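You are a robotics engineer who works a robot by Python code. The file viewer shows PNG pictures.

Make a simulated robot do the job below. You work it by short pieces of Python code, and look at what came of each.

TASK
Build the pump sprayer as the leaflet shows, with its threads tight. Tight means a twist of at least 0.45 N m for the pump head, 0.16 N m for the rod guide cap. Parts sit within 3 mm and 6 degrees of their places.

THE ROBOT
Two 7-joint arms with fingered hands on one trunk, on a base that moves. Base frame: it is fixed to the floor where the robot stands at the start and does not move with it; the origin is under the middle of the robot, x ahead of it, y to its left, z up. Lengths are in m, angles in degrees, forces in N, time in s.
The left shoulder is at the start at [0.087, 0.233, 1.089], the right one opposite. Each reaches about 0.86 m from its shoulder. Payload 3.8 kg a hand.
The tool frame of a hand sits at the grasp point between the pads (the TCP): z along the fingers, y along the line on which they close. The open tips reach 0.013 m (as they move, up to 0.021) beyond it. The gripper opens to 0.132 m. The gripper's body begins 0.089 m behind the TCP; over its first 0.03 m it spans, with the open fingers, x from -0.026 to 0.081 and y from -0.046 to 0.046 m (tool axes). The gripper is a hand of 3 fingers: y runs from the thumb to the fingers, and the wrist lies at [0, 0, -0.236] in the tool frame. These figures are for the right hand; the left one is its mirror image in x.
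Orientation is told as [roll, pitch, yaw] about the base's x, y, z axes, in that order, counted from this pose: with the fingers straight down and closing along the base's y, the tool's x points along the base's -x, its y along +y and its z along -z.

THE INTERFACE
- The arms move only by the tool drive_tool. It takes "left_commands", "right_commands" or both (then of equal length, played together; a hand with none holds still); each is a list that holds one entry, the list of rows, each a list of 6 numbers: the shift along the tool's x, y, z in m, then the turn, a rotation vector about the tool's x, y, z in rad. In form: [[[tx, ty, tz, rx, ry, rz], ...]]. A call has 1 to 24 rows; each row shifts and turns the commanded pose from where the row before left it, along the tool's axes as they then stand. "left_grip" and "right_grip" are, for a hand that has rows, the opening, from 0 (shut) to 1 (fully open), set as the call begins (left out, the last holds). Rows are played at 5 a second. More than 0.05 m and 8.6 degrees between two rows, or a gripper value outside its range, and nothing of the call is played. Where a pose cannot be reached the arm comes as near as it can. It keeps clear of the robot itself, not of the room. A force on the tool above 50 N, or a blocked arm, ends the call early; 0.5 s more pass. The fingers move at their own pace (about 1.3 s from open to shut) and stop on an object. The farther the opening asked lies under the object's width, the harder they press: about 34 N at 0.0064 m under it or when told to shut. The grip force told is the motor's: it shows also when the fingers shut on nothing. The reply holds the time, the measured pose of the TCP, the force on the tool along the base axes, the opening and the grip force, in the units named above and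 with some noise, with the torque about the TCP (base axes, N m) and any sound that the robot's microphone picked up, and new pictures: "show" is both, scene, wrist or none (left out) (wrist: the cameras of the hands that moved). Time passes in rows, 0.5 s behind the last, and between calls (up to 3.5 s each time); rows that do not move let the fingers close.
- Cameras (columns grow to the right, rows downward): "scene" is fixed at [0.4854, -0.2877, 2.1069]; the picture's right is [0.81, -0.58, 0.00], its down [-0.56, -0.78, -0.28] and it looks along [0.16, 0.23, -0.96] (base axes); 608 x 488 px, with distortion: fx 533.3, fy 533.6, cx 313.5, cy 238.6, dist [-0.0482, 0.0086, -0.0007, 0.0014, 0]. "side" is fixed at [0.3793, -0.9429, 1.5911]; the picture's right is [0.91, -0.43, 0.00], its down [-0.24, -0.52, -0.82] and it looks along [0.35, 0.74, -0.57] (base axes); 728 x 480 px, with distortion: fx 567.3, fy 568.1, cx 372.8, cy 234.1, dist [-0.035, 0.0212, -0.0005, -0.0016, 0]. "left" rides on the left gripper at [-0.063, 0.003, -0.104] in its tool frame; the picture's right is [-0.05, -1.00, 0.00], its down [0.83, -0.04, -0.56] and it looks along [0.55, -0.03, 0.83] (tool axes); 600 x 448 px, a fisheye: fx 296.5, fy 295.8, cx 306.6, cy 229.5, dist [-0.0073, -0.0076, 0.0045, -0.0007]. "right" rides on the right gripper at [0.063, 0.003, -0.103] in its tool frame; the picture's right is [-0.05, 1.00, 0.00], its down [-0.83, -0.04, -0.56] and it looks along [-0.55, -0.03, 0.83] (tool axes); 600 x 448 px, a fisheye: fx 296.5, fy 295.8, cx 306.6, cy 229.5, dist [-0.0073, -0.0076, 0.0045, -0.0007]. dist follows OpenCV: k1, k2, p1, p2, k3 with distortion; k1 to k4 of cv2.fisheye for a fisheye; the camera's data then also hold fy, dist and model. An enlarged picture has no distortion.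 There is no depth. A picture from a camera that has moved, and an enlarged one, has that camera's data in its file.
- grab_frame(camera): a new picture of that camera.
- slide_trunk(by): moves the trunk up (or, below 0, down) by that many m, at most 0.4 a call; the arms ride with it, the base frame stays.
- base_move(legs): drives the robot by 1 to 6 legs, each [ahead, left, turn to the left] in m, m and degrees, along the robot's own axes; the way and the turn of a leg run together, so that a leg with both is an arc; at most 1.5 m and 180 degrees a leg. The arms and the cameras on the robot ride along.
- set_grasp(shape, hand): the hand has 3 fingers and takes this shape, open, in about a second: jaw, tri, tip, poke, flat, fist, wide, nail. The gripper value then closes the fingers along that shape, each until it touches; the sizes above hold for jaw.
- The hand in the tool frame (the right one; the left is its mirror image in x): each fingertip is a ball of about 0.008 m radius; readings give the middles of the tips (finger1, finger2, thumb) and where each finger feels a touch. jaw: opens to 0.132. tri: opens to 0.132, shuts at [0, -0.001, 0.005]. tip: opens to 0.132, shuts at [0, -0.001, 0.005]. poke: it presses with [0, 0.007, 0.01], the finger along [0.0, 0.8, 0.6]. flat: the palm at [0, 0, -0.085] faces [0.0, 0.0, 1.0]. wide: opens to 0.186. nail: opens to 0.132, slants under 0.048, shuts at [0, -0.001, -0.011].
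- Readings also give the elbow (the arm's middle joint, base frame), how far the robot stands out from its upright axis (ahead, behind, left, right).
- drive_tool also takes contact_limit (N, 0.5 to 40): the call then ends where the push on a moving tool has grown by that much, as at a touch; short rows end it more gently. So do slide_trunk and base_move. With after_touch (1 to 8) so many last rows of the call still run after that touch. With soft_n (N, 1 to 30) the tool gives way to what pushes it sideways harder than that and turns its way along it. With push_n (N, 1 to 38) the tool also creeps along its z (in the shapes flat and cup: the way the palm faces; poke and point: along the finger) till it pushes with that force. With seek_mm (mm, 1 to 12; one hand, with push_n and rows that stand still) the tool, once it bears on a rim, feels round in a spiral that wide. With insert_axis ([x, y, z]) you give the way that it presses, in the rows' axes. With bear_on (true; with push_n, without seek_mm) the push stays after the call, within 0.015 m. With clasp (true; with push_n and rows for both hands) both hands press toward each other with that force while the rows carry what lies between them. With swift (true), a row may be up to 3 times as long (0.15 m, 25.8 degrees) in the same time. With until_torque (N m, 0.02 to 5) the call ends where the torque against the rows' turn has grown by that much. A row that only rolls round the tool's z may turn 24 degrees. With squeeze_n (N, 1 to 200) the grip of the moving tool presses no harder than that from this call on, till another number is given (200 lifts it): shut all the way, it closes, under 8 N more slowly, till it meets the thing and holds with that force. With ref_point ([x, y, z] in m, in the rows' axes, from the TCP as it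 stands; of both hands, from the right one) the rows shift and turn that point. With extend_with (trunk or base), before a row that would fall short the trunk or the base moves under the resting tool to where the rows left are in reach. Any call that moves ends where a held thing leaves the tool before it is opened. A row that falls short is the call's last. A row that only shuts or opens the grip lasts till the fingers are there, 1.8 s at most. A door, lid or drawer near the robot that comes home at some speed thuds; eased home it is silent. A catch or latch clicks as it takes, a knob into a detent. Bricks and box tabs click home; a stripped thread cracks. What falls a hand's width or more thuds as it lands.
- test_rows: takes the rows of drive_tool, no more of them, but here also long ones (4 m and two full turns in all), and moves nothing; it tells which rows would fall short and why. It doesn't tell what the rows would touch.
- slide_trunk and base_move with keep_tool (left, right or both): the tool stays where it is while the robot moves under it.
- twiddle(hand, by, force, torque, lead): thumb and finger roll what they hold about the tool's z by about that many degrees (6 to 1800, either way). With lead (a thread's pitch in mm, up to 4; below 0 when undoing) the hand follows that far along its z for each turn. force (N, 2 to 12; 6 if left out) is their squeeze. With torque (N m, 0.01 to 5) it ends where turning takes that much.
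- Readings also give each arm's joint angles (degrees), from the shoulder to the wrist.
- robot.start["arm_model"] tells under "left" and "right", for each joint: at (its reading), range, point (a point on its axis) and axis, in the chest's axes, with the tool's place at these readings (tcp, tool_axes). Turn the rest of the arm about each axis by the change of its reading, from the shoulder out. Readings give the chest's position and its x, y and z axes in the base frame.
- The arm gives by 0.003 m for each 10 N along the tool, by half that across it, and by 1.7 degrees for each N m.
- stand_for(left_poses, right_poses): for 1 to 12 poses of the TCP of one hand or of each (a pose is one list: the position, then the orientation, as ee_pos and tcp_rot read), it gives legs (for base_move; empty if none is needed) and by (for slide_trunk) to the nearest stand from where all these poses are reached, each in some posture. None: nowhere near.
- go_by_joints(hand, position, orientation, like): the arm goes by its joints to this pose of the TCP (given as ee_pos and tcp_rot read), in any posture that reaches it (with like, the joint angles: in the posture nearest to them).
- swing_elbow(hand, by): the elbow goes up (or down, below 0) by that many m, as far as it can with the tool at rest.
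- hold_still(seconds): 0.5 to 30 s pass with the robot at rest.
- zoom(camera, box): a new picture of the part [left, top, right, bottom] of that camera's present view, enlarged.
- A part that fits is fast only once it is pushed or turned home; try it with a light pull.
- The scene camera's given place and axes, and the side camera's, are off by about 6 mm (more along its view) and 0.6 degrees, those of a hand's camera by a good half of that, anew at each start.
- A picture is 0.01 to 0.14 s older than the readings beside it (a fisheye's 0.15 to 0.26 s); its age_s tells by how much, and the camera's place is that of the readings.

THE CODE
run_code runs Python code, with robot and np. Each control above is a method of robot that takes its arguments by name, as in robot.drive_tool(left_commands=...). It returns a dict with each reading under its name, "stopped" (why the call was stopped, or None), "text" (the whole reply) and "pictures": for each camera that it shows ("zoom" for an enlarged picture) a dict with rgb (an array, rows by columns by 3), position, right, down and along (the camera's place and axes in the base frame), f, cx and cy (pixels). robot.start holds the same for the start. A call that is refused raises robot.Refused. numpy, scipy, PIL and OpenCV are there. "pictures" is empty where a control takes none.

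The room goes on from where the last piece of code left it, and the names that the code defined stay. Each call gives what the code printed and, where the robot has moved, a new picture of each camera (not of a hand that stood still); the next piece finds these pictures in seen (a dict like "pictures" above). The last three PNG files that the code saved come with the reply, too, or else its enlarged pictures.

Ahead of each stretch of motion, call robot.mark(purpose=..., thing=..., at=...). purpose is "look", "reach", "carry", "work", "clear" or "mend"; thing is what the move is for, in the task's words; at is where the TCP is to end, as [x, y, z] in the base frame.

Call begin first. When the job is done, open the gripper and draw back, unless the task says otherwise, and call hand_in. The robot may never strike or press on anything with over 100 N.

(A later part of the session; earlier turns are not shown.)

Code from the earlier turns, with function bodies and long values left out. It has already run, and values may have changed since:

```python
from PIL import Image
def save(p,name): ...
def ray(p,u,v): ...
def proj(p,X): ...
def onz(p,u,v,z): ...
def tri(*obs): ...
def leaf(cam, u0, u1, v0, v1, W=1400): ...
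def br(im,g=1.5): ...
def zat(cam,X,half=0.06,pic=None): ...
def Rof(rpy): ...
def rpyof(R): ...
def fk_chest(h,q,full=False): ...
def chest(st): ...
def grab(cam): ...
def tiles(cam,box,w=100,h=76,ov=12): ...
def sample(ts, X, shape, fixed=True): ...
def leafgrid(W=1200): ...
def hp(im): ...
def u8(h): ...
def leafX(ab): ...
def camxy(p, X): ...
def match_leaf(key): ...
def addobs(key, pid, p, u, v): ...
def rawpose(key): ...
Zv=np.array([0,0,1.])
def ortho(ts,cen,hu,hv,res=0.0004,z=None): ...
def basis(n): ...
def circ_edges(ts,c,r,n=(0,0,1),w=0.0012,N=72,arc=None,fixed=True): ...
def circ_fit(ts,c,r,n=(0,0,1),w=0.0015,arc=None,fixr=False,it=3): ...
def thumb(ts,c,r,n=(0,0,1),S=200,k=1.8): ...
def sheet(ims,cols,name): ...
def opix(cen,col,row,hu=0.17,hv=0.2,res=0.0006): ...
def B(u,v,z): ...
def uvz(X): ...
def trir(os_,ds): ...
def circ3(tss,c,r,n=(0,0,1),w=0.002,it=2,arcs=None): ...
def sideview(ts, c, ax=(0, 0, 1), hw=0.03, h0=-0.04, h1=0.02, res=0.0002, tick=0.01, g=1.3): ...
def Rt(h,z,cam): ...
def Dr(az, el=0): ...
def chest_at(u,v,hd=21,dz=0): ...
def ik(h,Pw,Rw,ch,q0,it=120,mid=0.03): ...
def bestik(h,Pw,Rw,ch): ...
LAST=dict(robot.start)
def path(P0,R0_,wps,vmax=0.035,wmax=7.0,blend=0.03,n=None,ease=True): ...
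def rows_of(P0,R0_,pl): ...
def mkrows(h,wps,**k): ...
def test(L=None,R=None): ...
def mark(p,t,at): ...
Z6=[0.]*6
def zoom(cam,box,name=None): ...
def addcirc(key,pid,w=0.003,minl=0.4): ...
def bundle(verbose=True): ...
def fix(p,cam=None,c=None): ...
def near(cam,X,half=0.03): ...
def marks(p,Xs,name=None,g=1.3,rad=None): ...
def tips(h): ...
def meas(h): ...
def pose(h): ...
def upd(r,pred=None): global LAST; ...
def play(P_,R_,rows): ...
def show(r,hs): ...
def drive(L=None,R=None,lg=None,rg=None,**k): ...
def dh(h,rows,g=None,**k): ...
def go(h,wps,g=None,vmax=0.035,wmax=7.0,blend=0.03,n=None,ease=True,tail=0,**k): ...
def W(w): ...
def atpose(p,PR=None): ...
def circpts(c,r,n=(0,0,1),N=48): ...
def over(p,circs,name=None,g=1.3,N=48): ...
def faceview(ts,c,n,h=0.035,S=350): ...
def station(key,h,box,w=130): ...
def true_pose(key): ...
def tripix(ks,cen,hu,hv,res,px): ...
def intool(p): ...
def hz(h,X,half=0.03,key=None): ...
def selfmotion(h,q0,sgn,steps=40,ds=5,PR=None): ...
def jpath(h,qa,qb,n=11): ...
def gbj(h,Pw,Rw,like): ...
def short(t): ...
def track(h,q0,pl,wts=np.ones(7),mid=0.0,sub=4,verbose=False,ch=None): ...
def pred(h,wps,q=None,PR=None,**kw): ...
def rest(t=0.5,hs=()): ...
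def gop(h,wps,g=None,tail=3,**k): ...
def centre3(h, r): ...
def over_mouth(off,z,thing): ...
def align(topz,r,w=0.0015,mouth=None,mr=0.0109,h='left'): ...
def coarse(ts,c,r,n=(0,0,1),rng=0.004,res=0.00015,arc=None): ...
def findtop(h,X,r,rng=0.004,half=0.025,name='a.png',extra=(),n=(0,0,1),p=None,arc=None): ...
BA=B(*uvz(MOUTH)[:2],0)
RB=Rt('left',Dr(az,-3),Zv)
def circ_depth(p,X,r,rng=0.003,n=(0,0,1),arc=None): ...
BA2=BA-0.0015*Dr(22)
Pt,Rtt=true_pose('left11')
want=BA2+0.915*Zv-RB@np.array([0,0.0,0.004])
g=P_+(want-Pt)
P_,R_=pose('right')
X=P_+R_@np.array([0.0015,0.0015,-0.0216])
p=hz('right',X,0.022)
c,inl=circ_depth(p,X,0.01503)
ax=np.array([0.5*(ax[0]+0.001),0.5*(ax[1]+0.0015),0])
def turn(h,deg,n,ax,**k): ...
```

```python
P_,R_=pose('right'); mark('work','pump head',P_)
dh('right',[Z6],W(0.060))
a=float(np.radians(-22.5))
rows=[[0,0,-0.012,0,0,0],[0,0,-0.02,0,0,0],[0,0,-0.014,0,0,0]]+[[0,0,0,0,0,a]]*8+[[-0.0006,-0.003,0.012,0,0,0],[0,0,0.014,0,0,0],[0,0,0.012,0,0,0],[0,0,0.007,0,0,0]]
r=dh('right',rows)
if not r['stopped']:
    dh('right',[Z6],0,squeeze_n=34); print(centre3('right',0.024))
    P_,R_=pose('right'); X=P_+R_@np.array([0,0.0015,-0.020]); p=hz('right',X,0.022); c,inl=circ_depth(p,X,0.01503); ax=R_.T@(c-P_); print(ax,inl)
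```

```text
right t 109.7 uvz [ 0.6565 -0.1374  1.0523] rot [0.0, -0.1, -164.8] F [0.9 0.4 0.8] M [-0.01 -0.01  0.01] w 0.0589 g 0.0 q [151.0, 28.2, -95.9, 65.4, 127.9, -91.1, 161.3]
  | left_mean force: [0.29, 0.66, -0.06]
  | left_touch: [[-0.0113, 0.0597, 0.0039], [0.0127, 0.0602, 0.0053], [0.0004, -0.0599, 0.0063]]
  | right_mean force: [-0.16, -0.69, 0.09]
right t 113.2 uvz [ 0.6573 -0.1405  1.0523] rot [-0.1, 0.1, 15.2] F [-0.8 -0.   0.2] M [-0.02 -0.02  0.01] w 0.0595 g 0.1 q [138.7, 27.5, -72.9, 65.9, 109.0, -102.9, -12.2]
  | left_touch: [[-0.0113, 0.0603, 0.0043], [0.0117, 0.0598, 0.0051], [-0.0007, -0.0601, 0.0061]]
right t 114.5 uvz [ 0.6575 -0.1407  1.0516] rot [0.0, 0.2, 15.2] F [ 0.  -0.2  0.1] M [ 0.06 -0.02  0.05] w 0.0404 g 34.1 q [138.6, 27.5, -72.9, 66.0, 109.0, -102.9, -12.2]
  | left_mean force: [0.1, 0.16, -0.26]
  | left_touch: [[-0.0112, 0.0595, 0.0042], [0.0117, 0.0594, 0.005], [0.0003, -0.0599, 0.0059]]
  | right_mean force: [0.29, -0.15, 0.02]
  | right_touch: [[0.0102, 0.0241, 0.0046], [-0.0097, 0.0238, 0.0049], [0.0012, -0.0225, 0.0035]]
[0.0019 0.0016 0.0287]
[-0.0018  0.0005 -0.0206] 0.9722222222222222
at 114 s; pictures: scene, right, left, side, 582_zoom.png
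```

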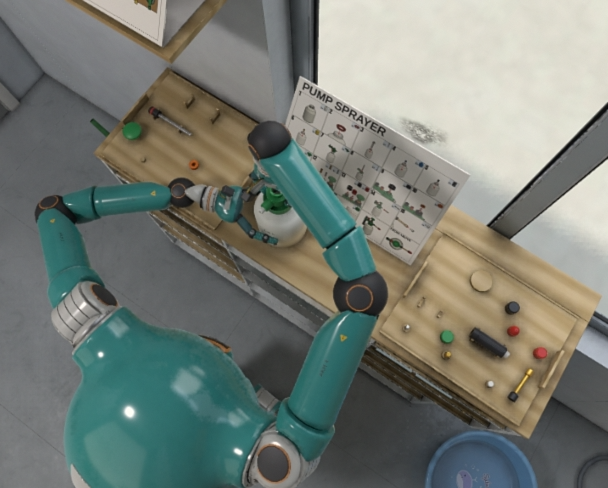

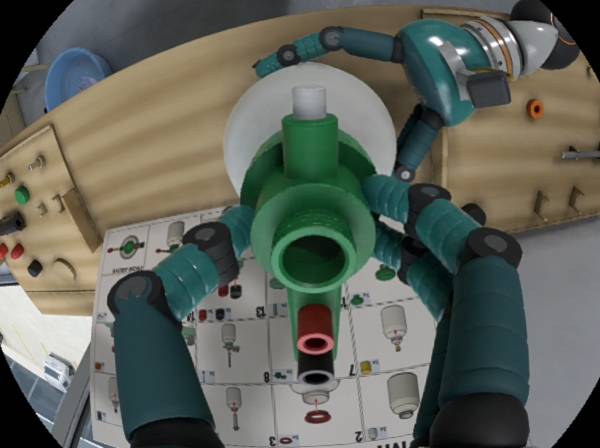

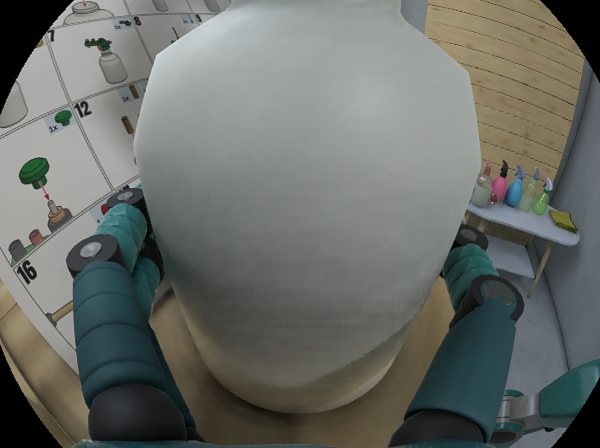

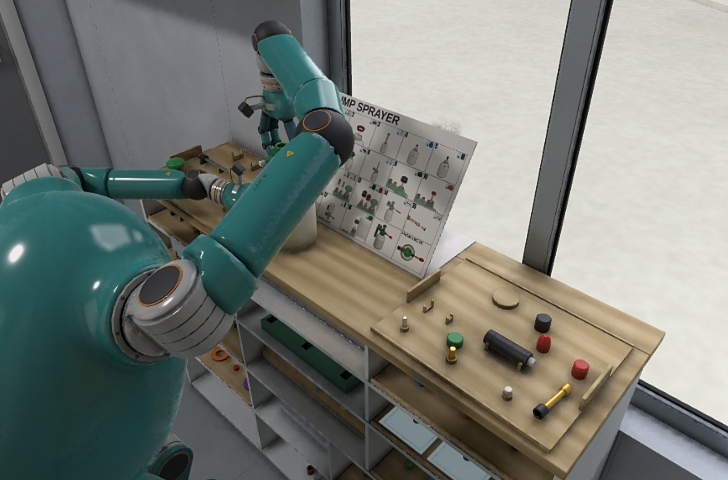

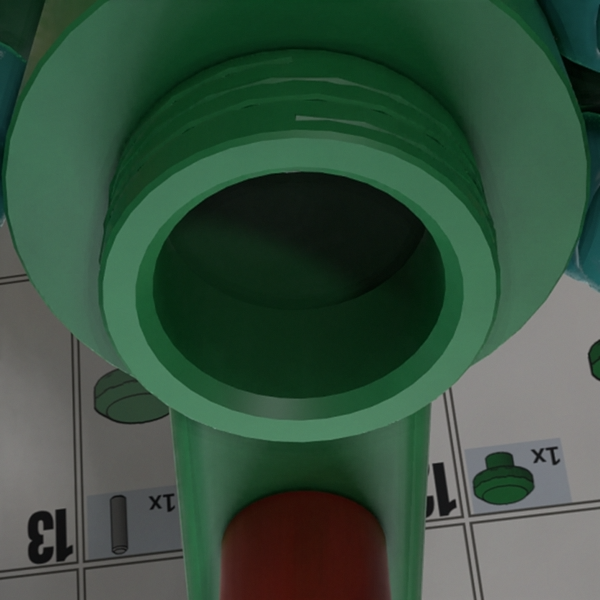

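```python
ax=np.array([-0.0006,0.0010,0])
r=turn('right',168,24,ax,push_n=4,until_torque=0.28)
show({'text':''},['left'])
```

```text
right t 119.7 uvz [ 0.6563 -0.1385  1.0493] rot [0.0, 0.1, -152.8] F [-2.5 -0.2  3.6] M [-0.11 -0.01  0.07] w 0.0404 g 34.1 q [143.5, 28.3, -82.5, 65.9, 116.5, -97.3, 153.6]
  | left_touch: [[-0.0109, 0.0601, 0.0042], [0.012, 0.0598, 0.0057], [0.0, -0.0595, 0.0063]]
  | right_touch: [[0.0101, 0.0228, 0.0054], [-0.0101, 0.0218, 0.0046], [0.0014, -0.0228, 0.0032]]
left t 119.7 uvz [ 0.6549 -0.1336  0.9154] rot [-2.7, -86.9, -44.3] F [2.3 1.8 0.1] M [-0.04  0.09 -0.03] w 0.1137 g 29.8 q [43.4, 68.2, -27.4, 119.4, -39.4, 18.9, -165.6]
  |
at 120 s; pictures: scene, right, side
```

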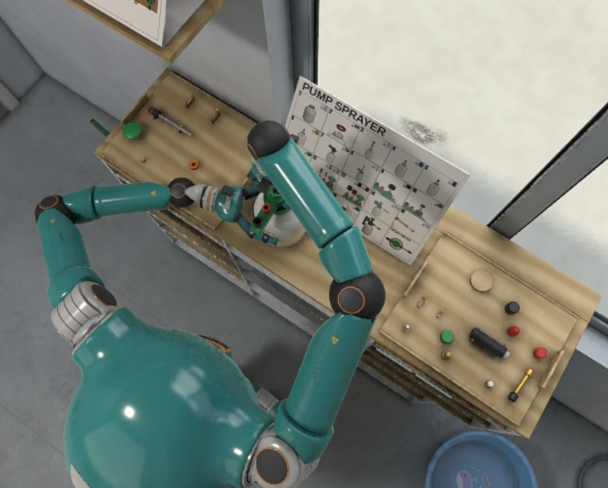

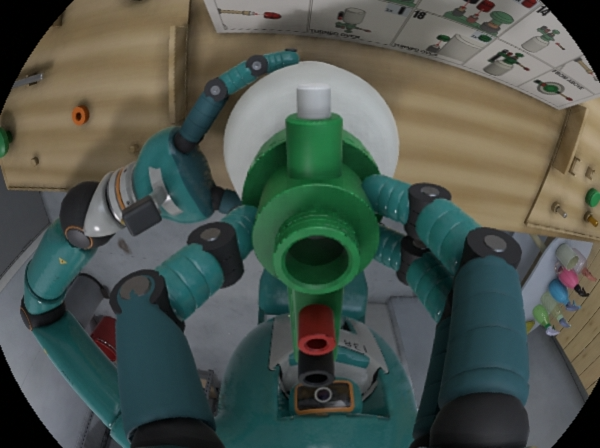

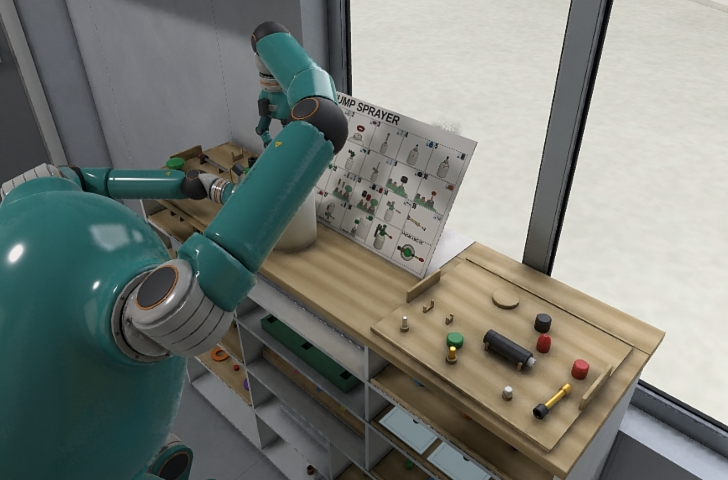

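```python
dh('right',[Z6],W(0.060))
a=float(np.radians(-22.5))
rows=[[0,0,-0.012,0,0,0],[0,0,-0.02,0,0,0],[0,0,-0.014,0,0,0]]+[[0,0,0,0,0,a]]*8+[[0.0004,-0.0022,0.012,0,0,0],[0,0,0.014,0,0,0],[0,0,0.012,0,0,0],[0,0,0.007,0,0,0]]
r=dh('right',rows)
if not r['stopped']:
    dh('right',[Z6],0,squeeze_n=34); print(centre3('right',0.024))
    P_,R_=pose('right'); X=P_+R_@np.array([0,0.0015,-0.020]); p=hz('right',X,0.022); c,inl=circ_depth(p,X,0.01503); ax=R_.T@(c-P_); print(ax,inl)
    ax=np.array([ax[0]+0.0011,ax[1]+0.0004,0])
    if np.abs(ax).max()<0.003: r=turn('right',168,24,ax,push_n=4,until_torque=0.28)
show({'text':''},['left'])
```

```text
right t 121.2 uvz [ 0.6568 -0.1386  1.0493] rot [-0.2, 0.0, -152.9] F [ 0.  -0.8 -0.5] M [0.01 0.01 0.  ] w 0.0595 g 0.0 q [143.5, 28.5, -82.5, 66.1, 116.4, -97.2, 153.7]
  | left_mean force: [0.73, 1.11, 0.07]
  | left_touch: [[-0.0109, 0.0592, 0.0035], [0.0117, 0.0597, 0.0044], [-0.0008, -0.06, 0.0059]]
  | right_mean force: [-0.77, -0.26, 0.5]
right t 124.6 uvz [ 0.6577 -0.1409  1.0495] rot [0.0, 0.1, 27.2] F [0.2 0.2 0.6] M [ 0.02 -0.03 -0.02] w 0.0599 g 0.0 q [137.7, 27.3, -71.8, 66.0, 107.8, -103.5, -24.0]
  | left_touch: [[-0.0109, 0.0585, 0.0032], [0.0122, 0.0592, 0.0054], [-0.0004, -0.0598, 0.0057]]
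right t 125.9 uvz [ 0.6581 -0.1407  1.0489] rot [0.0, 0.1, 27.2] F [-0.4 -0.6 -0.7] M [ 0.01 -0.    0.08] w 0.0415 g 33.8 q [137.7, 27.2, -71.8, 66.0, 107.8, -103.5, -24.1]
  | left_mean force: [0.21, 0.12, 0.06]
  | left_touch: [[-0.0114, 0.0589, 0.0036], [0.0119, 0.0583, 0.005], [0.0002, -0.0603, 0.0055]]
  | right_mean force: [-0.11, 0.02, 0.17]
  | right_touch: [[0.0097, 0.023, 0.0048], [-0.0098, 0.0222, 0.0039], [0.0009, -0.0232, 0.0028]]
[0.0001 0.0017 0.0289]
[-0.0003  0.001  -0.0218] 0.9722222222222222
right t 131.2 uvz [ 0.6557 -0.1385  1.0461] rot [0.1, 0.1, -140.7] F [-2.4 -2.4  3.4] M [-0.07 -0.05  0.07] w 0.041 g 33.6 q [142.2, 28.4, -80.6, 66.9, 114.8, -98.1, 142.6]
  | left_touch: [[-0.0113, 0.0588, 0.0043], [0.0123, 0.059, 0.0044], [-0.0003, -0.0597, 0.007]]
  | right_touch: [[0.0098, 0.0226, 0.0054], [-0.0104, 0.0221, 0.0035], [0.0017, -0.0227, 0.003]]
left t 131.2 uvz [ 0.6548 -0.1338  0.9152] rot [-2.4, -86.9, -44.6] F [ 1.4  1.7 -0.5] M [-0.05  0.07 -0.07] w 0.1137 g 29.3 q [43.3, 68.2, -27.3, 119.5, -39.4, 19.0, -165.7]
  |
at 131 s; pictures: scene, right, side, 590_zoom.png
```

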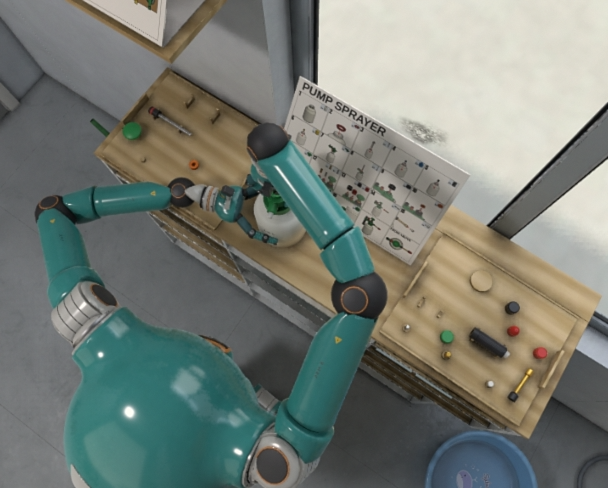

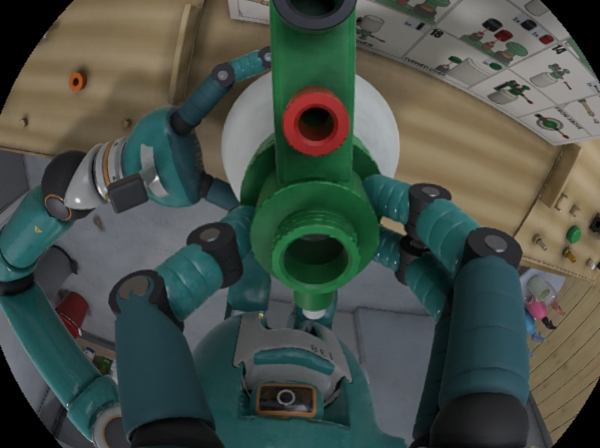

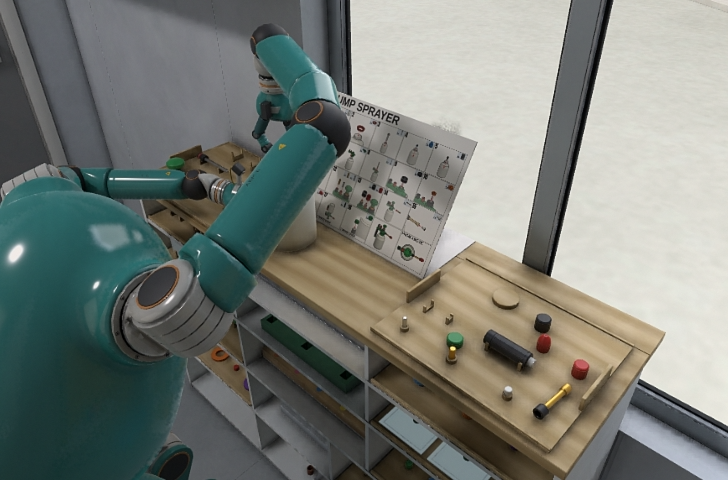

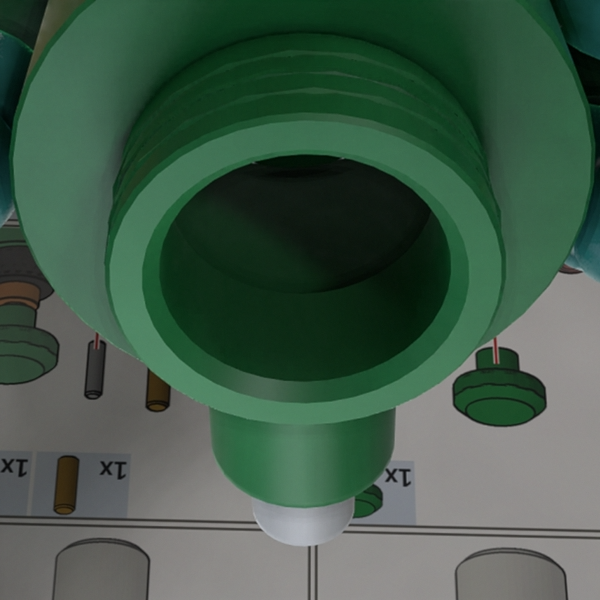

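```python
r=turn('right',27,5,ax,push_n=4,until_torque=0.28)
show({'text':''},['left'])
zoom('left',[180,0,430,80],'a.png')
```

```text
right t 132.5 uvz [ 0.6555 -0.1382  1.0451] rot [0.1, -0.2, -167.4] F [-2.4 -1.6  3.7] M [-0.04 -0.03  0.08] w 0.041 g 33.9 q [143.2, 28.3, -82.5, 66.5, 116.5, -97.2, 168.7]
  | left_touch: [[-0.0111, 0.0581, 0.0042], [0.0122, 0.0592, 0.0054], [-0.0007, -0.0597, 0.0061]]
  | right_touch: [[0.0097, 0.0226, 0.005], [-0.0101, 0.0215, 0.0042], [0.0016, -0.023, 0.0026]]
left t 132.5 uvz [ 0.6547 -0.1337  0.9152] rot [-1.4, -87.0, -45.5] F [1.5 0.7 0.1] M [-0.04  0.06 -0.04] w 0.1138 g 29.9 q [43.3, 68.2, -27.3, 119.5, -39.4, 19.0, -165.7]
  |
at 133 s; pictures: scene, right, side, a.png
```

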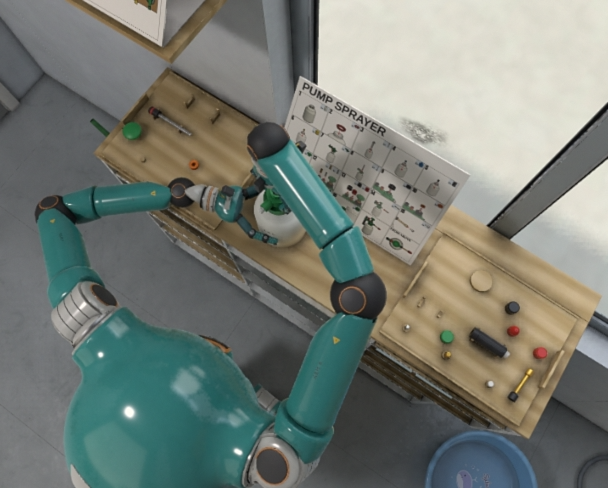

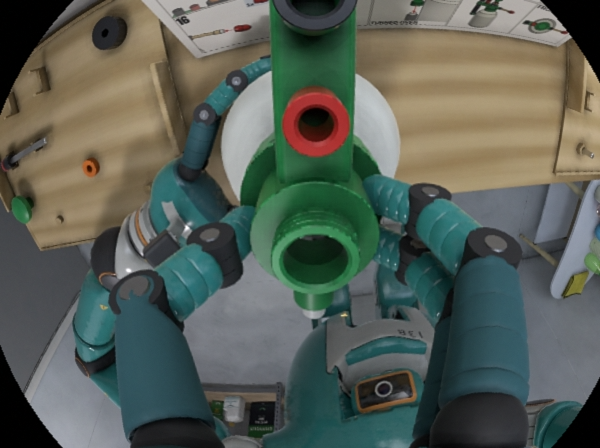

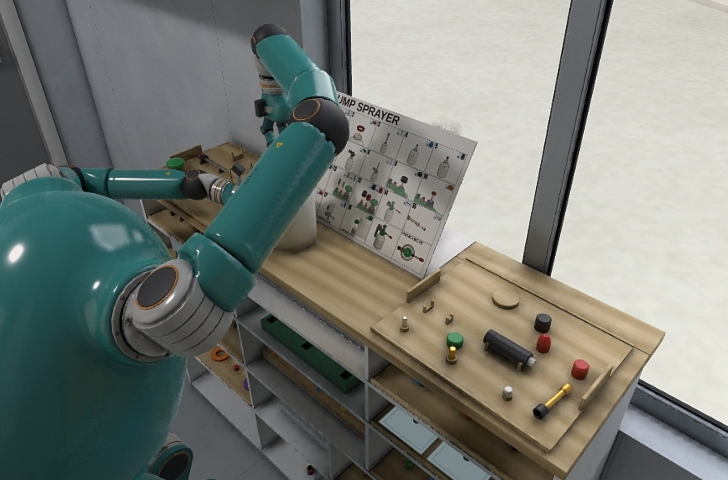

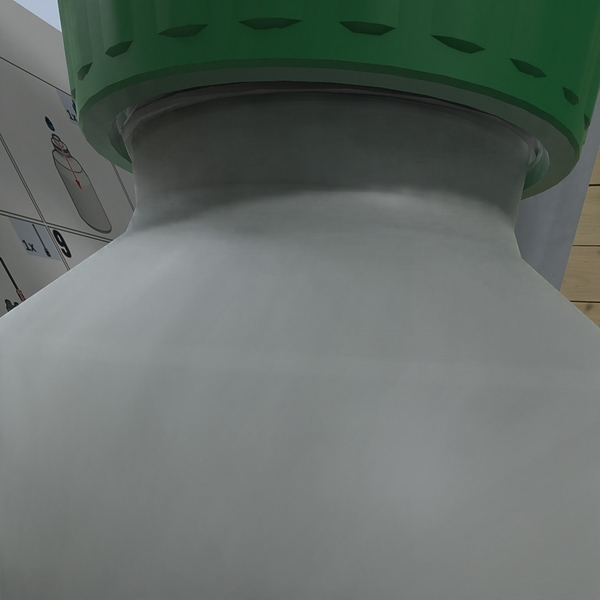

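```python
dh('right',[Z6],W(0.060))
rows=[[0,0,-0.012,0,0,0],[0,0,-0.02,0,0,0],[0,0,-0.015,0,0,0]]+[[0,0,0,0,0,a]]*8+[[-0.0008,-0.0026,0.012,0,0,0],[0,0,0.014,0,0,0],[0,0,0.013,0,0,0],[0,0,0.008,0,0,0]]
r=dh('right',rows)
if not r['stopped']:
    dh('right',[Z6],0,squeeze_n=34); print(centre3('right',0.024))
    P_,R_=pose('right'); X=P_+R_@np.array([0,0.0015,-0.021]); p=hz('right',X,0.022); c,inl=circ_depth(p,X,0.01503); ax=R_.T@(c-P_); print(ax,inl)
    ax=np.array([ax[0]+0.0011,ax[1]+0.0004,0])
    if np.abs(ax).max()<0.003: r=turn('right',144,24,ax,push_n=4,until_torque=0.28)
show({'text':''},['left'])
```

```text
right t 134.1 uvz [ 0.6557 -0.1382  1.0451] rot [0.1, -0.2, -167.4] F [ 0.  -0.2  0.1] M [-0.05  0.01  0.  ] w 0.06 g 0.0 q [143.2, 28.4, -82.5, 66.6, 116.5, -97.1, 168.8]
  | left_mean force: [0.42, 0.84, 0.13]
  | left_touch: [[-0.0107, 0.0589, 0.0042], [0.012, 0.0592, 0.0048], [-0.0004, -0.0601, 0.0064]]
  | right_mean force: [-0.34, -0.47, 0.27]
right t 137.4 uvz [ 0.6563 -0.1397  1.0423] rot [-0.1, 0.2, 12.1] F [ 0.7 -0.5 -0.8] M [ 0.02 -0.02 -0.01] w 0.06 g 0.1 q [137.9, 27.5, -72.7, 66.8, 108.3, -102.5, -8.5]
  | left_touch: [[-0.0111, 0.0586, 0.0043], [0.0118, 0.059, 0.0056], [-0.0001, -0.0601, 0.0064]]
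right t 138.5 uvz [ 0.6562 -0.1394  1.0426] rot [0.2, 0.1, 12.1] F [-0.5  0.1  0.4] M [ 0.26 -0.02  0.08] w 0.0451 g 34.6 q [137.9, 27.6, -72.6, 66.9, 108.4, -102.4, -8.5]
  | left_mean force: [0.02, -0.07, -0.05]
  | left_touch: [[-0.0106, 0.0587, 0.0036], [0.0119, 0.0592, 0.0045], [0.0003, -0.06, 0.0063]]
  | right_mean force: [0.01, 0.08, 0.08]
  | right_touch: [[0.0076, 0.0312, 0.0142], [-0.0069, 0.0315, 0.0136], [0.0014, -0.0248, 0.005]]
[0.0004 0.0025 0.0314]
[-0.0045 -0.0001 -0.0197] 0.6944444444444444
left t 138.5 uvz [ 0.6546 -0.1339  0.9152] rot [-1.2, -86.9, -45.7] F [0.4 0.5 0. ] M [-0.07 -0.01 -0.04] w 0.1137 g 30.1 q [43.5, 68.4, -27.3, 119.8, -39.5, 18.6, -165.5]
  |
at 139 s; pictures: scene, right, side, 600_zoom.png
```

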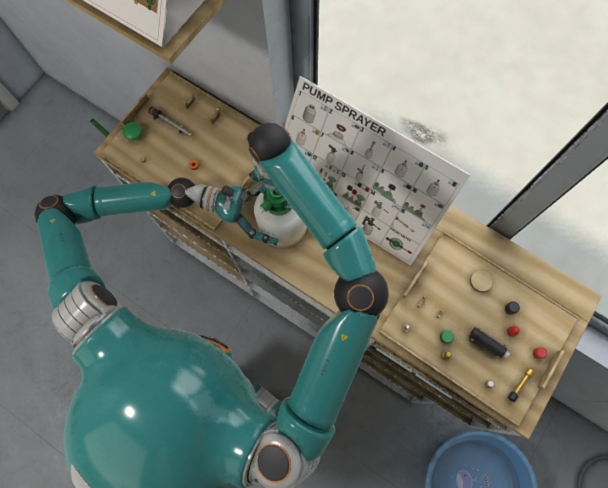

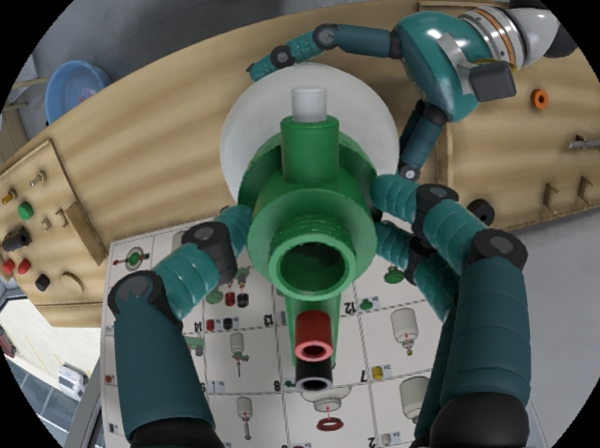

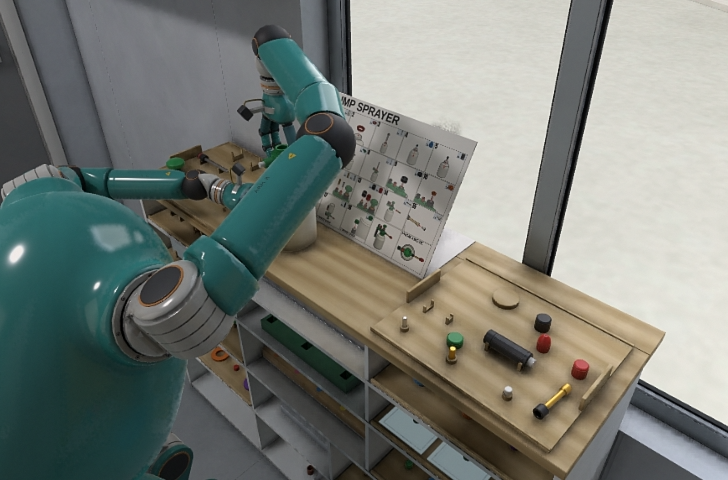

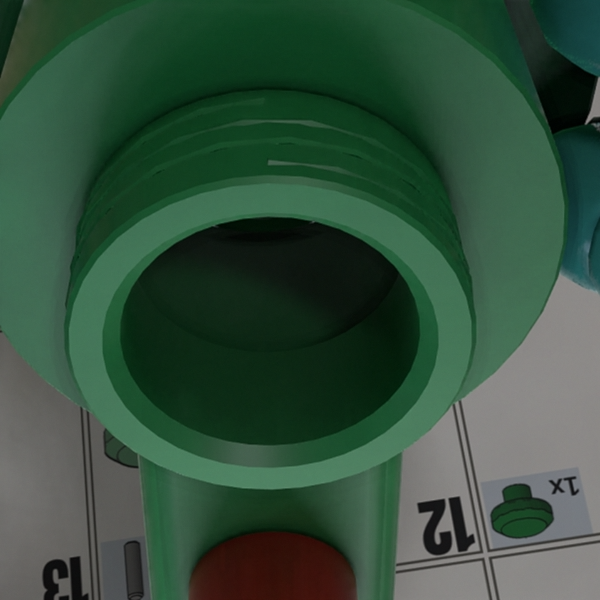

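```python
mark('mend','pump head',pose('right')[0]+0.004*Zv)
dh('right',[[0,0,-0.001,0,0,0],[0,0,-0.003,0,0,0]],W(0.056))
dh('right',[Z6],0,squeeze_n=34); print(centre3('right',0.024))
P_,R_=pose('right'); X=P_+R_@np.array([-0.001,0.0005,-0.021]); p=hz('right',X,0.022); c,inl=circ_depth(p,X,0.01503); ax=R_.T@(c-P_); print(ax,inl,uvz(c))
ax=np.array([ax[0]+0.0011,ax[1]+0.0004,0])
mark('work','pump head',P_)
if np.abs(ax).max()<0.003 and LAST['right_gripper_width']<0.043: r=turn('right',144,24,ax,push_n=4,until_torque=0.28)
show({'text':''},['left'])
```

```text
right t 139.4 uvz [ 0.6568 -0.14    1.0468] rot [0.1, 0.1, 12.1] F [-0.6 -0.2  0.7] M [ 0.01 -0.    0.02] w 0.054 g 0.0 q [138.2, 27.5, -72.5, 66.4, 108.5, -102.9, -8.7]
  | left_touch: [[-0.0108, 0.0587, 0.0043], [0.0123, 0.059, 0.0051], [-0.0002, -0.0592, 0.0064]]
right t 140.9 uvz [ 0.6573 -0.1405  1.0466] rot [0.1, 0.1, 12.2] F [-0.1 -0.6  0.5] M [ 0.05 -0.03  0.08] w 0.0394 g 33.9 q [138.1, 27.6, -72.5, 66.5, 108.4, -102.8, -8.8]
  | left_mean force: [-0.35, 0.22, -0.08]
  | left_touch: [[-0.0106, 0.0596, 0.004], [0.0119, 0.0588, 0.0045], [0.0006, -0.0599, 0.0062]]
  | right_mean force: [0.36, -0.24, -0.07]
  | right_touch: [[0.01, 0.024, 0.0051], [-0.0104, 0.0218, 0.0051], [0.0003, -0.0236, 0.004]]
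[-0.0002  0.001   0.0284]
[-0.001   0.0015 -0.0225] 1.0 [ 0.6585 -0.1392  1.0691]
right t 146.1 uvz [ 0.6555 -0.1379  1.0441] rot [0.0, 0.1, -131.7] F [-0.4 -3.7  4.3] M [-0.22 -0.09  0.1 ] w 0.0395 g 34.6 q [142.2, 28.2, -80.3, 66.7, 114.5, -98.2, 133.7]
  | left_touch: [[-0.0111, 0.0586, 0.004], [0.0119, 0.059, 0.0035], [0.0002, -0.06, 0.0061]]
  | right_touch: [[0.0097, 0.023, 0.0057], [-0.01, 0.0218, 0.0053], [0.0006, -0.0225, 0.003]]
left t 146.1 uvz [ 0.6545 -0.1337  0.9153] rot [-3.1, -86.8, -43.9] F [0.2 2.9 0.3] M [-0.06  0.04 -0.03] w 0.1137 g 30.1 q [43.4, 68.4, -27.1, 119.6, -39.3, 18.9, -165.5]
  |
at 146 s; pictures: scene, right, side, 605_zoom.png
```

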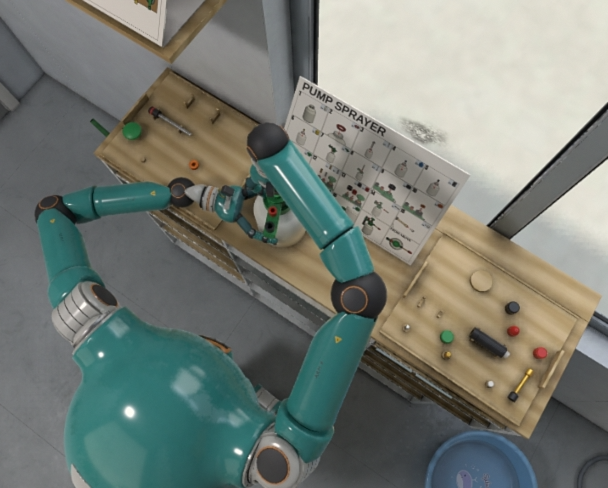

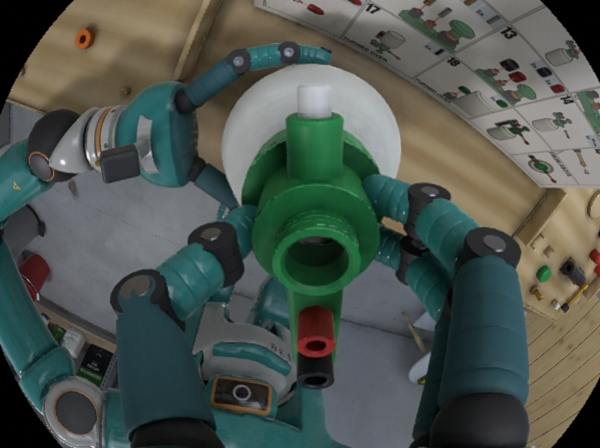

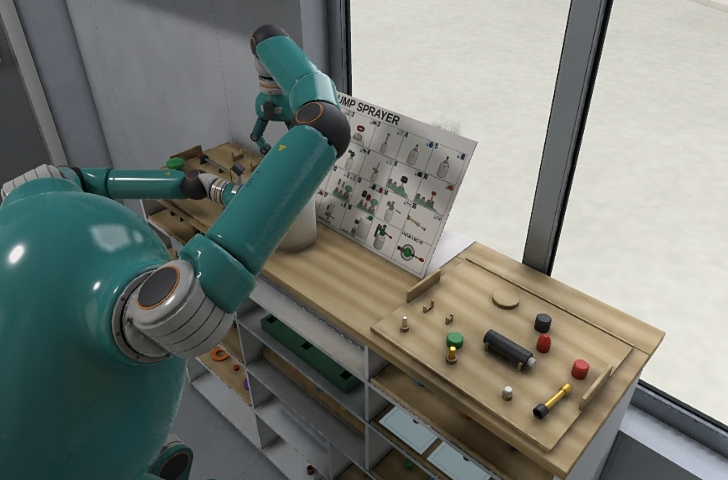

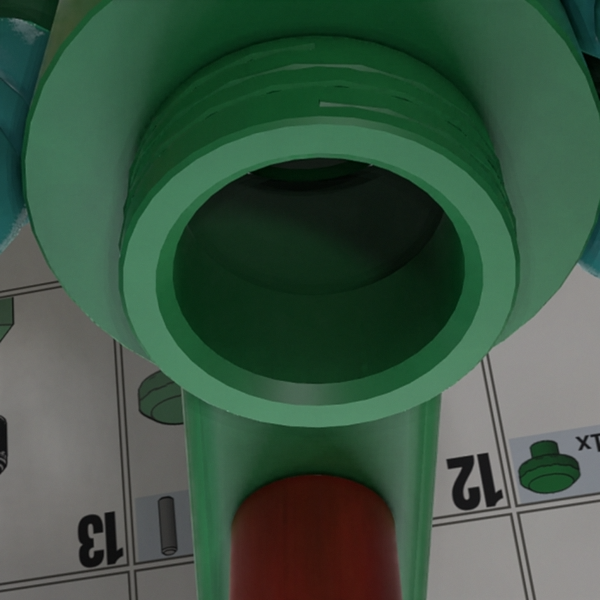

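```python
zoom('left',[180,0,430,80],'a.png')
P_,R_=pose('right'); X=P_+R_@np.array([-0.001,0.0015,-0.0225]); p=hz('right',X,0.022); c,inl=circ_depth(p,X,0.01503); print(R_.T@(c-P_),inl,uvz(c))
Image.fromarray(br(p['rgb'],2.2)).save('b.png')
```

```text
[-0.0009  0.0015 -0.0229] 0.8333333333333334 [ 0.6554 -0.1397  1.067 ]
at 146 s; pictures: a.png, b.png
```

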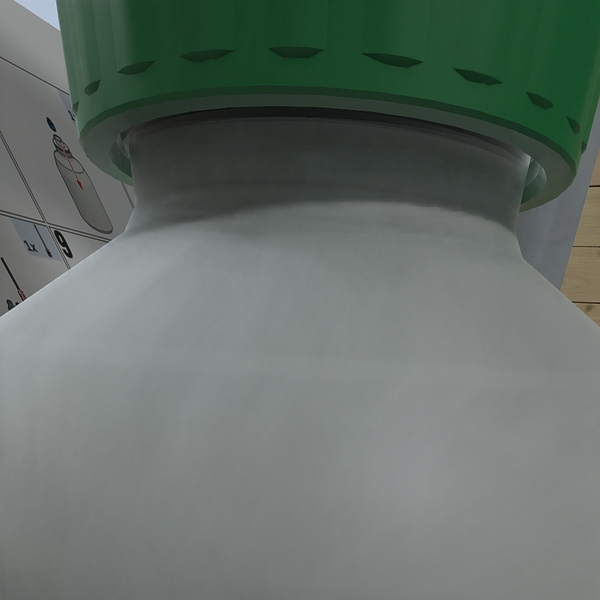

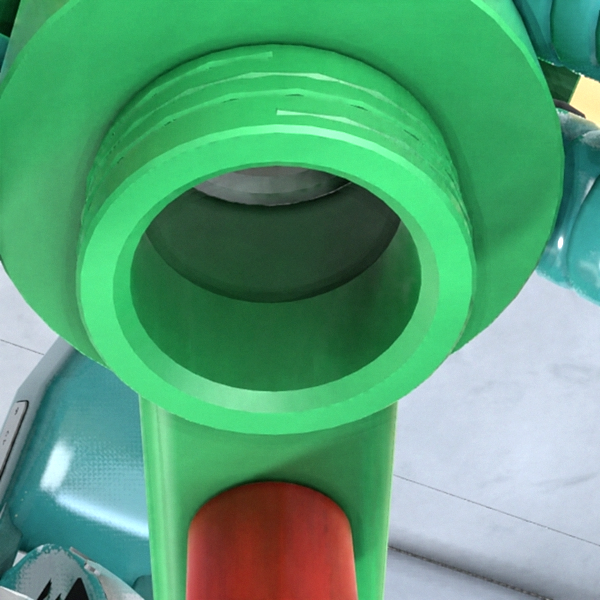

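```python
r=turn('right',36,6,ax,push_n=4,until_torque=0.28)
show({'text':''},['left'])
```

```text
right t 147.7 uvz [ 0.6568 -0.1379  1.0436] rot [0.1, -0.2, -167.6] F [-1.3 -2.1  4.8] M [-0.12  0.03  0.05] w 0.0395 g 34.2 q [143.4, 28.1, -82.9, 66.0, 116.7, -97.1, 168.5]
  | left_touch: [[-0.0113, 0.0593, 0.0042], [0.0124, 0.0587, 0.0039], [0.0002, -0.0607, 0.0057]]
  | right_touch: [[0.0103, 0.0235, 0.004], [-0.0099, 0.0224, 0.0052], [0.0015, -0.0222, 0.0036]]
left t 147.7 uvz [ 0.6546 -0.1336  0.9152] rot [-1.6, -86.9, -45.4] F [ 1.5  3.  -0.1] M [ 0.01  0.01 -0.08] w 0.1137 g 30.5 q [43.4, 68.4, -27.2, 119.6, -39.4, 18.9, -165.5]
  |
at 148 s; pictures: scene, right, side
```

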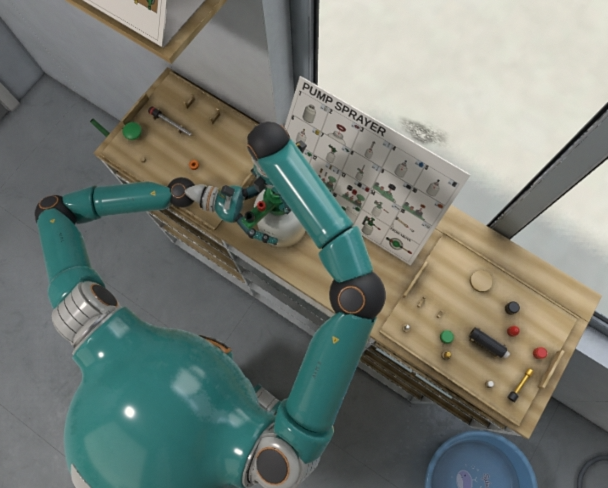

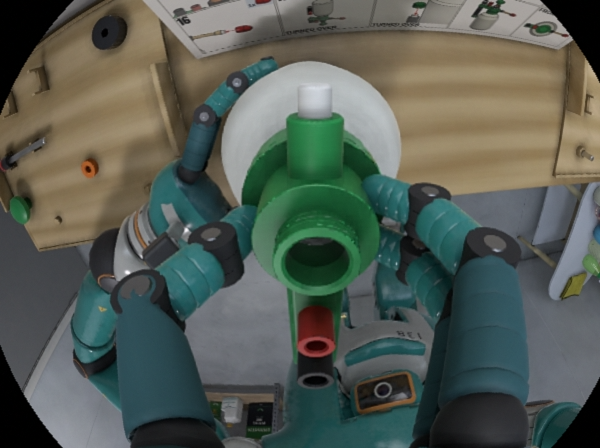

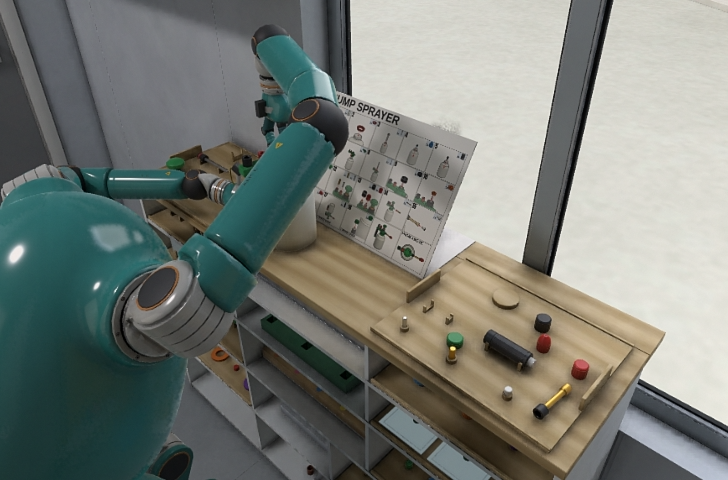

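```python
dh('right',[Z6],W(0.060))
rows=[[0,0,-0.012,0,0,0],[0,0,-0.02,0,0,0],[0,0,-0.016,0,0,0]]+[[0,0,0,0,0,a]]*8+[[-0.0006,-0.0028,0.012,0,0,0],[0,0,0.014,0,0,0],[0,0,0.012,0,0,0],[0,0,0.0065,0,0,0]]
r=dh('right',rows)
if not r['stopped']:
    dh('right',[Z6],0,squeeze_n=34); print(centre3('right',0.024))
    P_,R_=pose('right'); X=P_+R_@np.array([-0.001,0.001,-0.021]); p=hz('right',X,0.022); c,inl=circ_depth(p,X,0.01503); ax=R_.T@(c-P_); print(ax,inl,uvz(c))
    ax=np.array([ax[0]+0.0011,ax[1]+0.0004,0])
    if np.abs(ax).max()<0.003 and LAST['right_gripper_width']<0.043: r=turn('right',168,24,ax,push_n=4,until_torque=0.28)
show({'text':''},['left'])
```

```text
right t 149.2 uvz [ 0.6567 -0.1376  1.0436] rot [0.1, -0.3, -167.6] F [ 0.2 -0.6  0.8] M [ 0.01 -0.   -0.03] w 0.0596 g 0.1 q [143.5, 28.1, -82.9, 66.1, 116.8, -97.0, 168.6]
  | left_mean force: [0.04, 1.57, -0.15]
  | left_touch: [[-0.0109, 0.0592, 0.004], [0.0123, 0.0587, 0.0042], [-0.0007, -0.0604, 0.0058]]
  | right_mean force: [-0.25, -0.76, 0.5]
right t 152.6 uvz [ 0.6567 -0.1399  1.0443] rot [0.1, -0.1, 12.2] F [-0.7  0.1  0.6] M [ 0.02 -0.01  0.01] w 0.0601 g 0.0 q [137.6, 27.4, -72.0, 66.7, 107.8, -102.9, -8.6]
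  | left_touch: [[-0.0113, 0.0593, 0.0035], [0.0111, 0.0591, 0.0041], [-0.0001, -0.0607, 0.0054]]
right t 153.9 uvz [ 0.6568 -0.14    1.0441] rot [0.1, 0.0, 12.2] F [ 0.7 -1.3  0.1] M [ 0.07 -0.05  0.08] w 0.0395 g 34.1 q [137.6, 27.4, -72.1, 66.7, 107.8, -102.9, -8.6]
  | left_mean force: [-0.31, 0.24, -0.13]
  | left_touch: [[-0.0115, 0.0595, 0.0035], [0.0125, 0.059, 0.0044], [0.0003, -0.06, 0.0059]]
  | right_mean force: [0.03, -0.04, 0.31]
  | right_touch: [[0.0099, 0.0227, 0.0044], [-0.0102, 0.0212, 0.0053], [0.001, -0.0232, 0.0044]]
[0.0006 0.0007 0.0295]
[-0.0011 -0.0004 -0.0213] 1.0 [ 0.6579 -0.1406  1.0654]
STOPPED: stopped in row 9 (right hand): the torque grew by the amount asked; the commanded pose is now the measured one
right t 156.1 uvz [ 0.6574 -0.1395  1.0435] rot [0.1, 0.2, -36.7] F [ 0.  -1.4  0.8] M [ 0.02 -0.06 -0.06] w 0.0368 g 34.6 q [138.2, 27.8, -73.5, 67.2, 108.9, -101.7, 40.2]
  | left_touch: [[-0.0109, 0.0596, 0.0038], [0.0118, 0.0589, 0.004], [-0.0004, -0.06, 0.0063]]
  | right_touch: [[0.011, 0.0226, 0.0042], [-0.0095, 0.021, 0.0089], [0.0005, -0.0229, 0.0025]]
  | stopped in row 9 (right hand): the torque grew by the amount asked; the commanded pose is now the measured one
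left t 156.1 uvz [ 0.6543 -0.1332  0.9157] rot [-5.9, -87.0, -41.6] F [-0.5  0.7  0.5] M [-0.04 -0.01  0.04] w 0.1136 g 29.9 q [43.3, 68.1, -27.0, 119.3, -39.2, 19.6, -165.7]
  |
at 156 s; pictures: scene, right, left, side, 617_zoom.png
```

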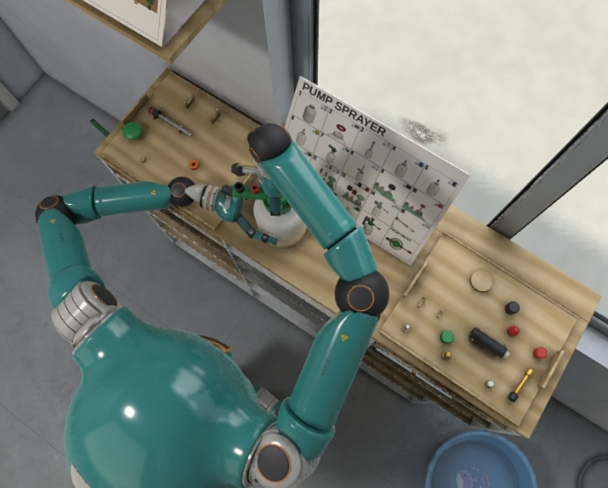

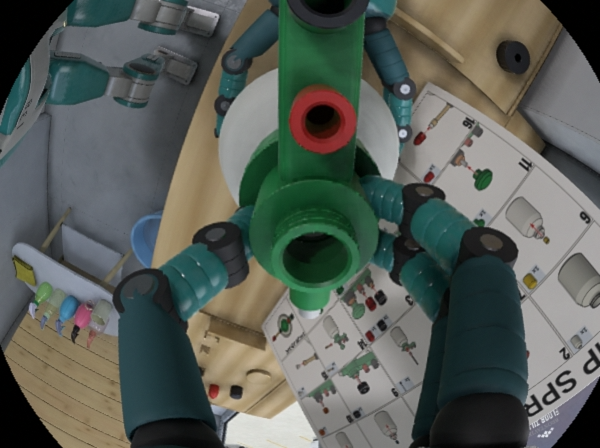

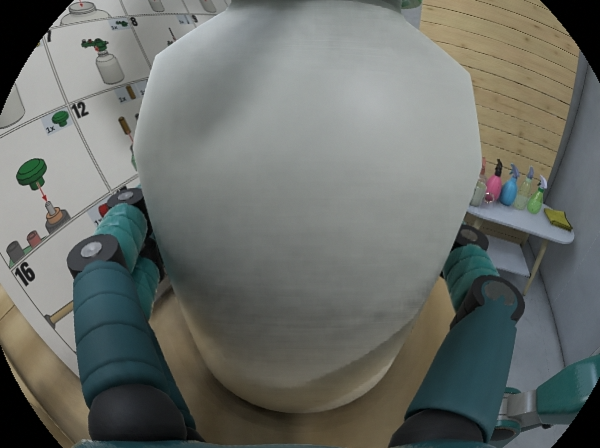

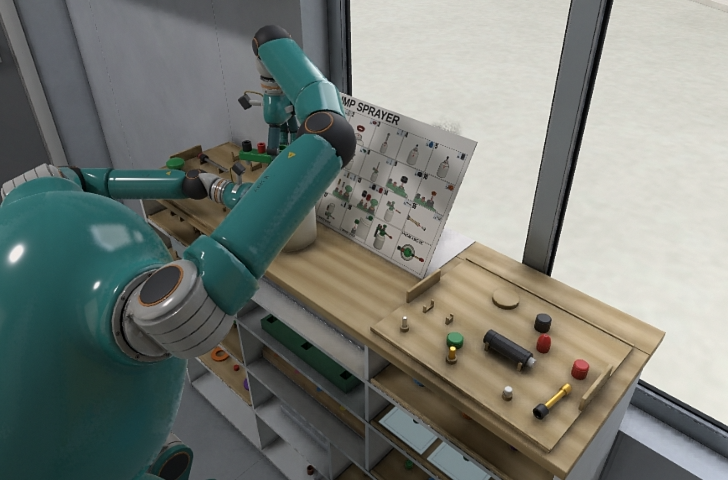

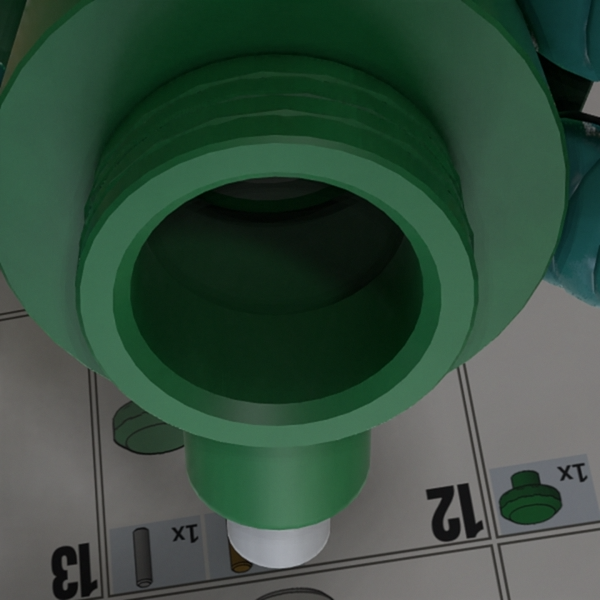

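```python
X=BA+0.08*Dr(120)+1.01*Zv
save(near('side',X,0.05),'a.png'); save(near('scene',X,0.05),'b.png'); zoom('left',[150,0,450,100],'c.png')
```

```text
at 156 s; pictures: a.png, b.png, c.png
```

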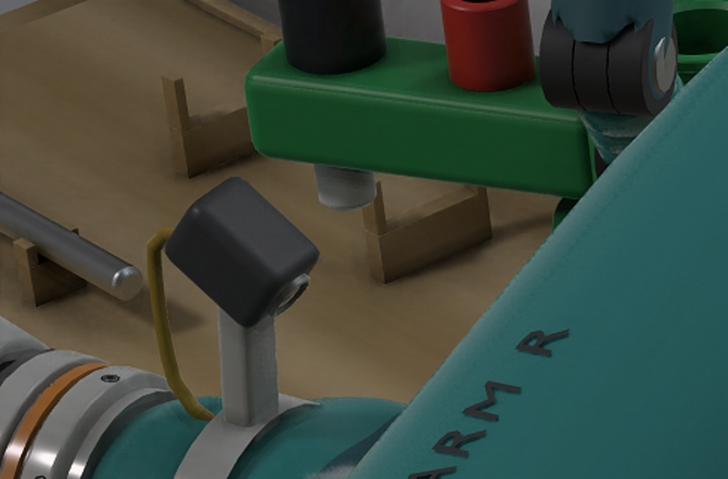

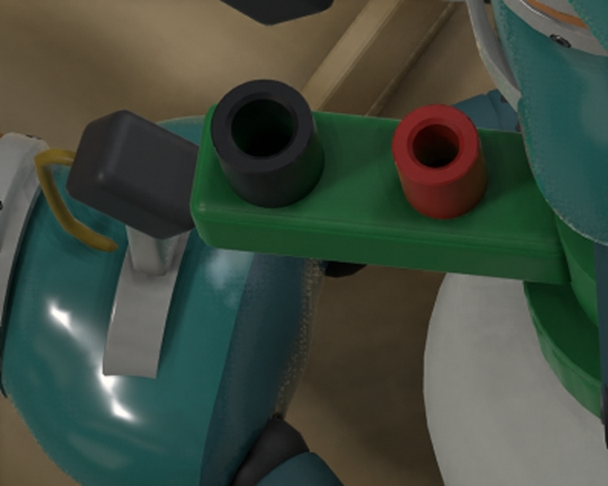

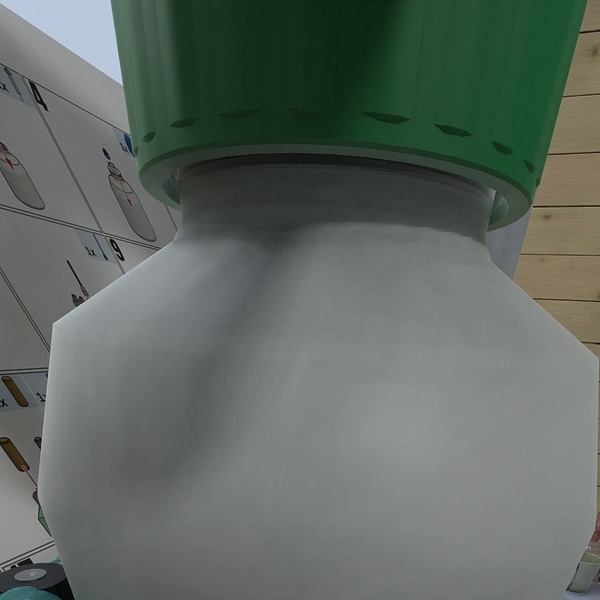

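```python
r=turn('right',5,5,ax,until_torque=0.65)
show({'text':''},['left'])
```

```text
right t 157.6 uvz [ 0.657  -0.1393  1.0434] rot [0.3, 0.2, -41.0] F [-1.4 -1.4  2.3] M [ 0.04 -0.    0.52] w 0.0368 g 34.1 q [138.2, 27.9, -73.6, 67.4, 109.0, -101.5, 44.6]
  | left_touch: [[-0.0111, 0.0591, 0.0048], [0.0116, 0.0589, 0.0049], [-0.0001, -0.0602, 0.0059]]
  | right_touch: [[0.0117, 0.0216, 0.0042], [-0.0093, 0.021, 0.0055], [0.0009, -0.0227, 0.0035]]
left t 157.6 uvz [ 0.6542 -0.1332  0.9163] rot [-7.5, -86.9, -40.7] F [1.2 1.  0.5] M [-0.08  0.12 -0.44] w 0.1136 g 30.4 q [43.4, 67.9, -26.7, 118.8, -38.9, 20.9, -165.9]
  |
at 158 s; pictures: scene, right, side
```

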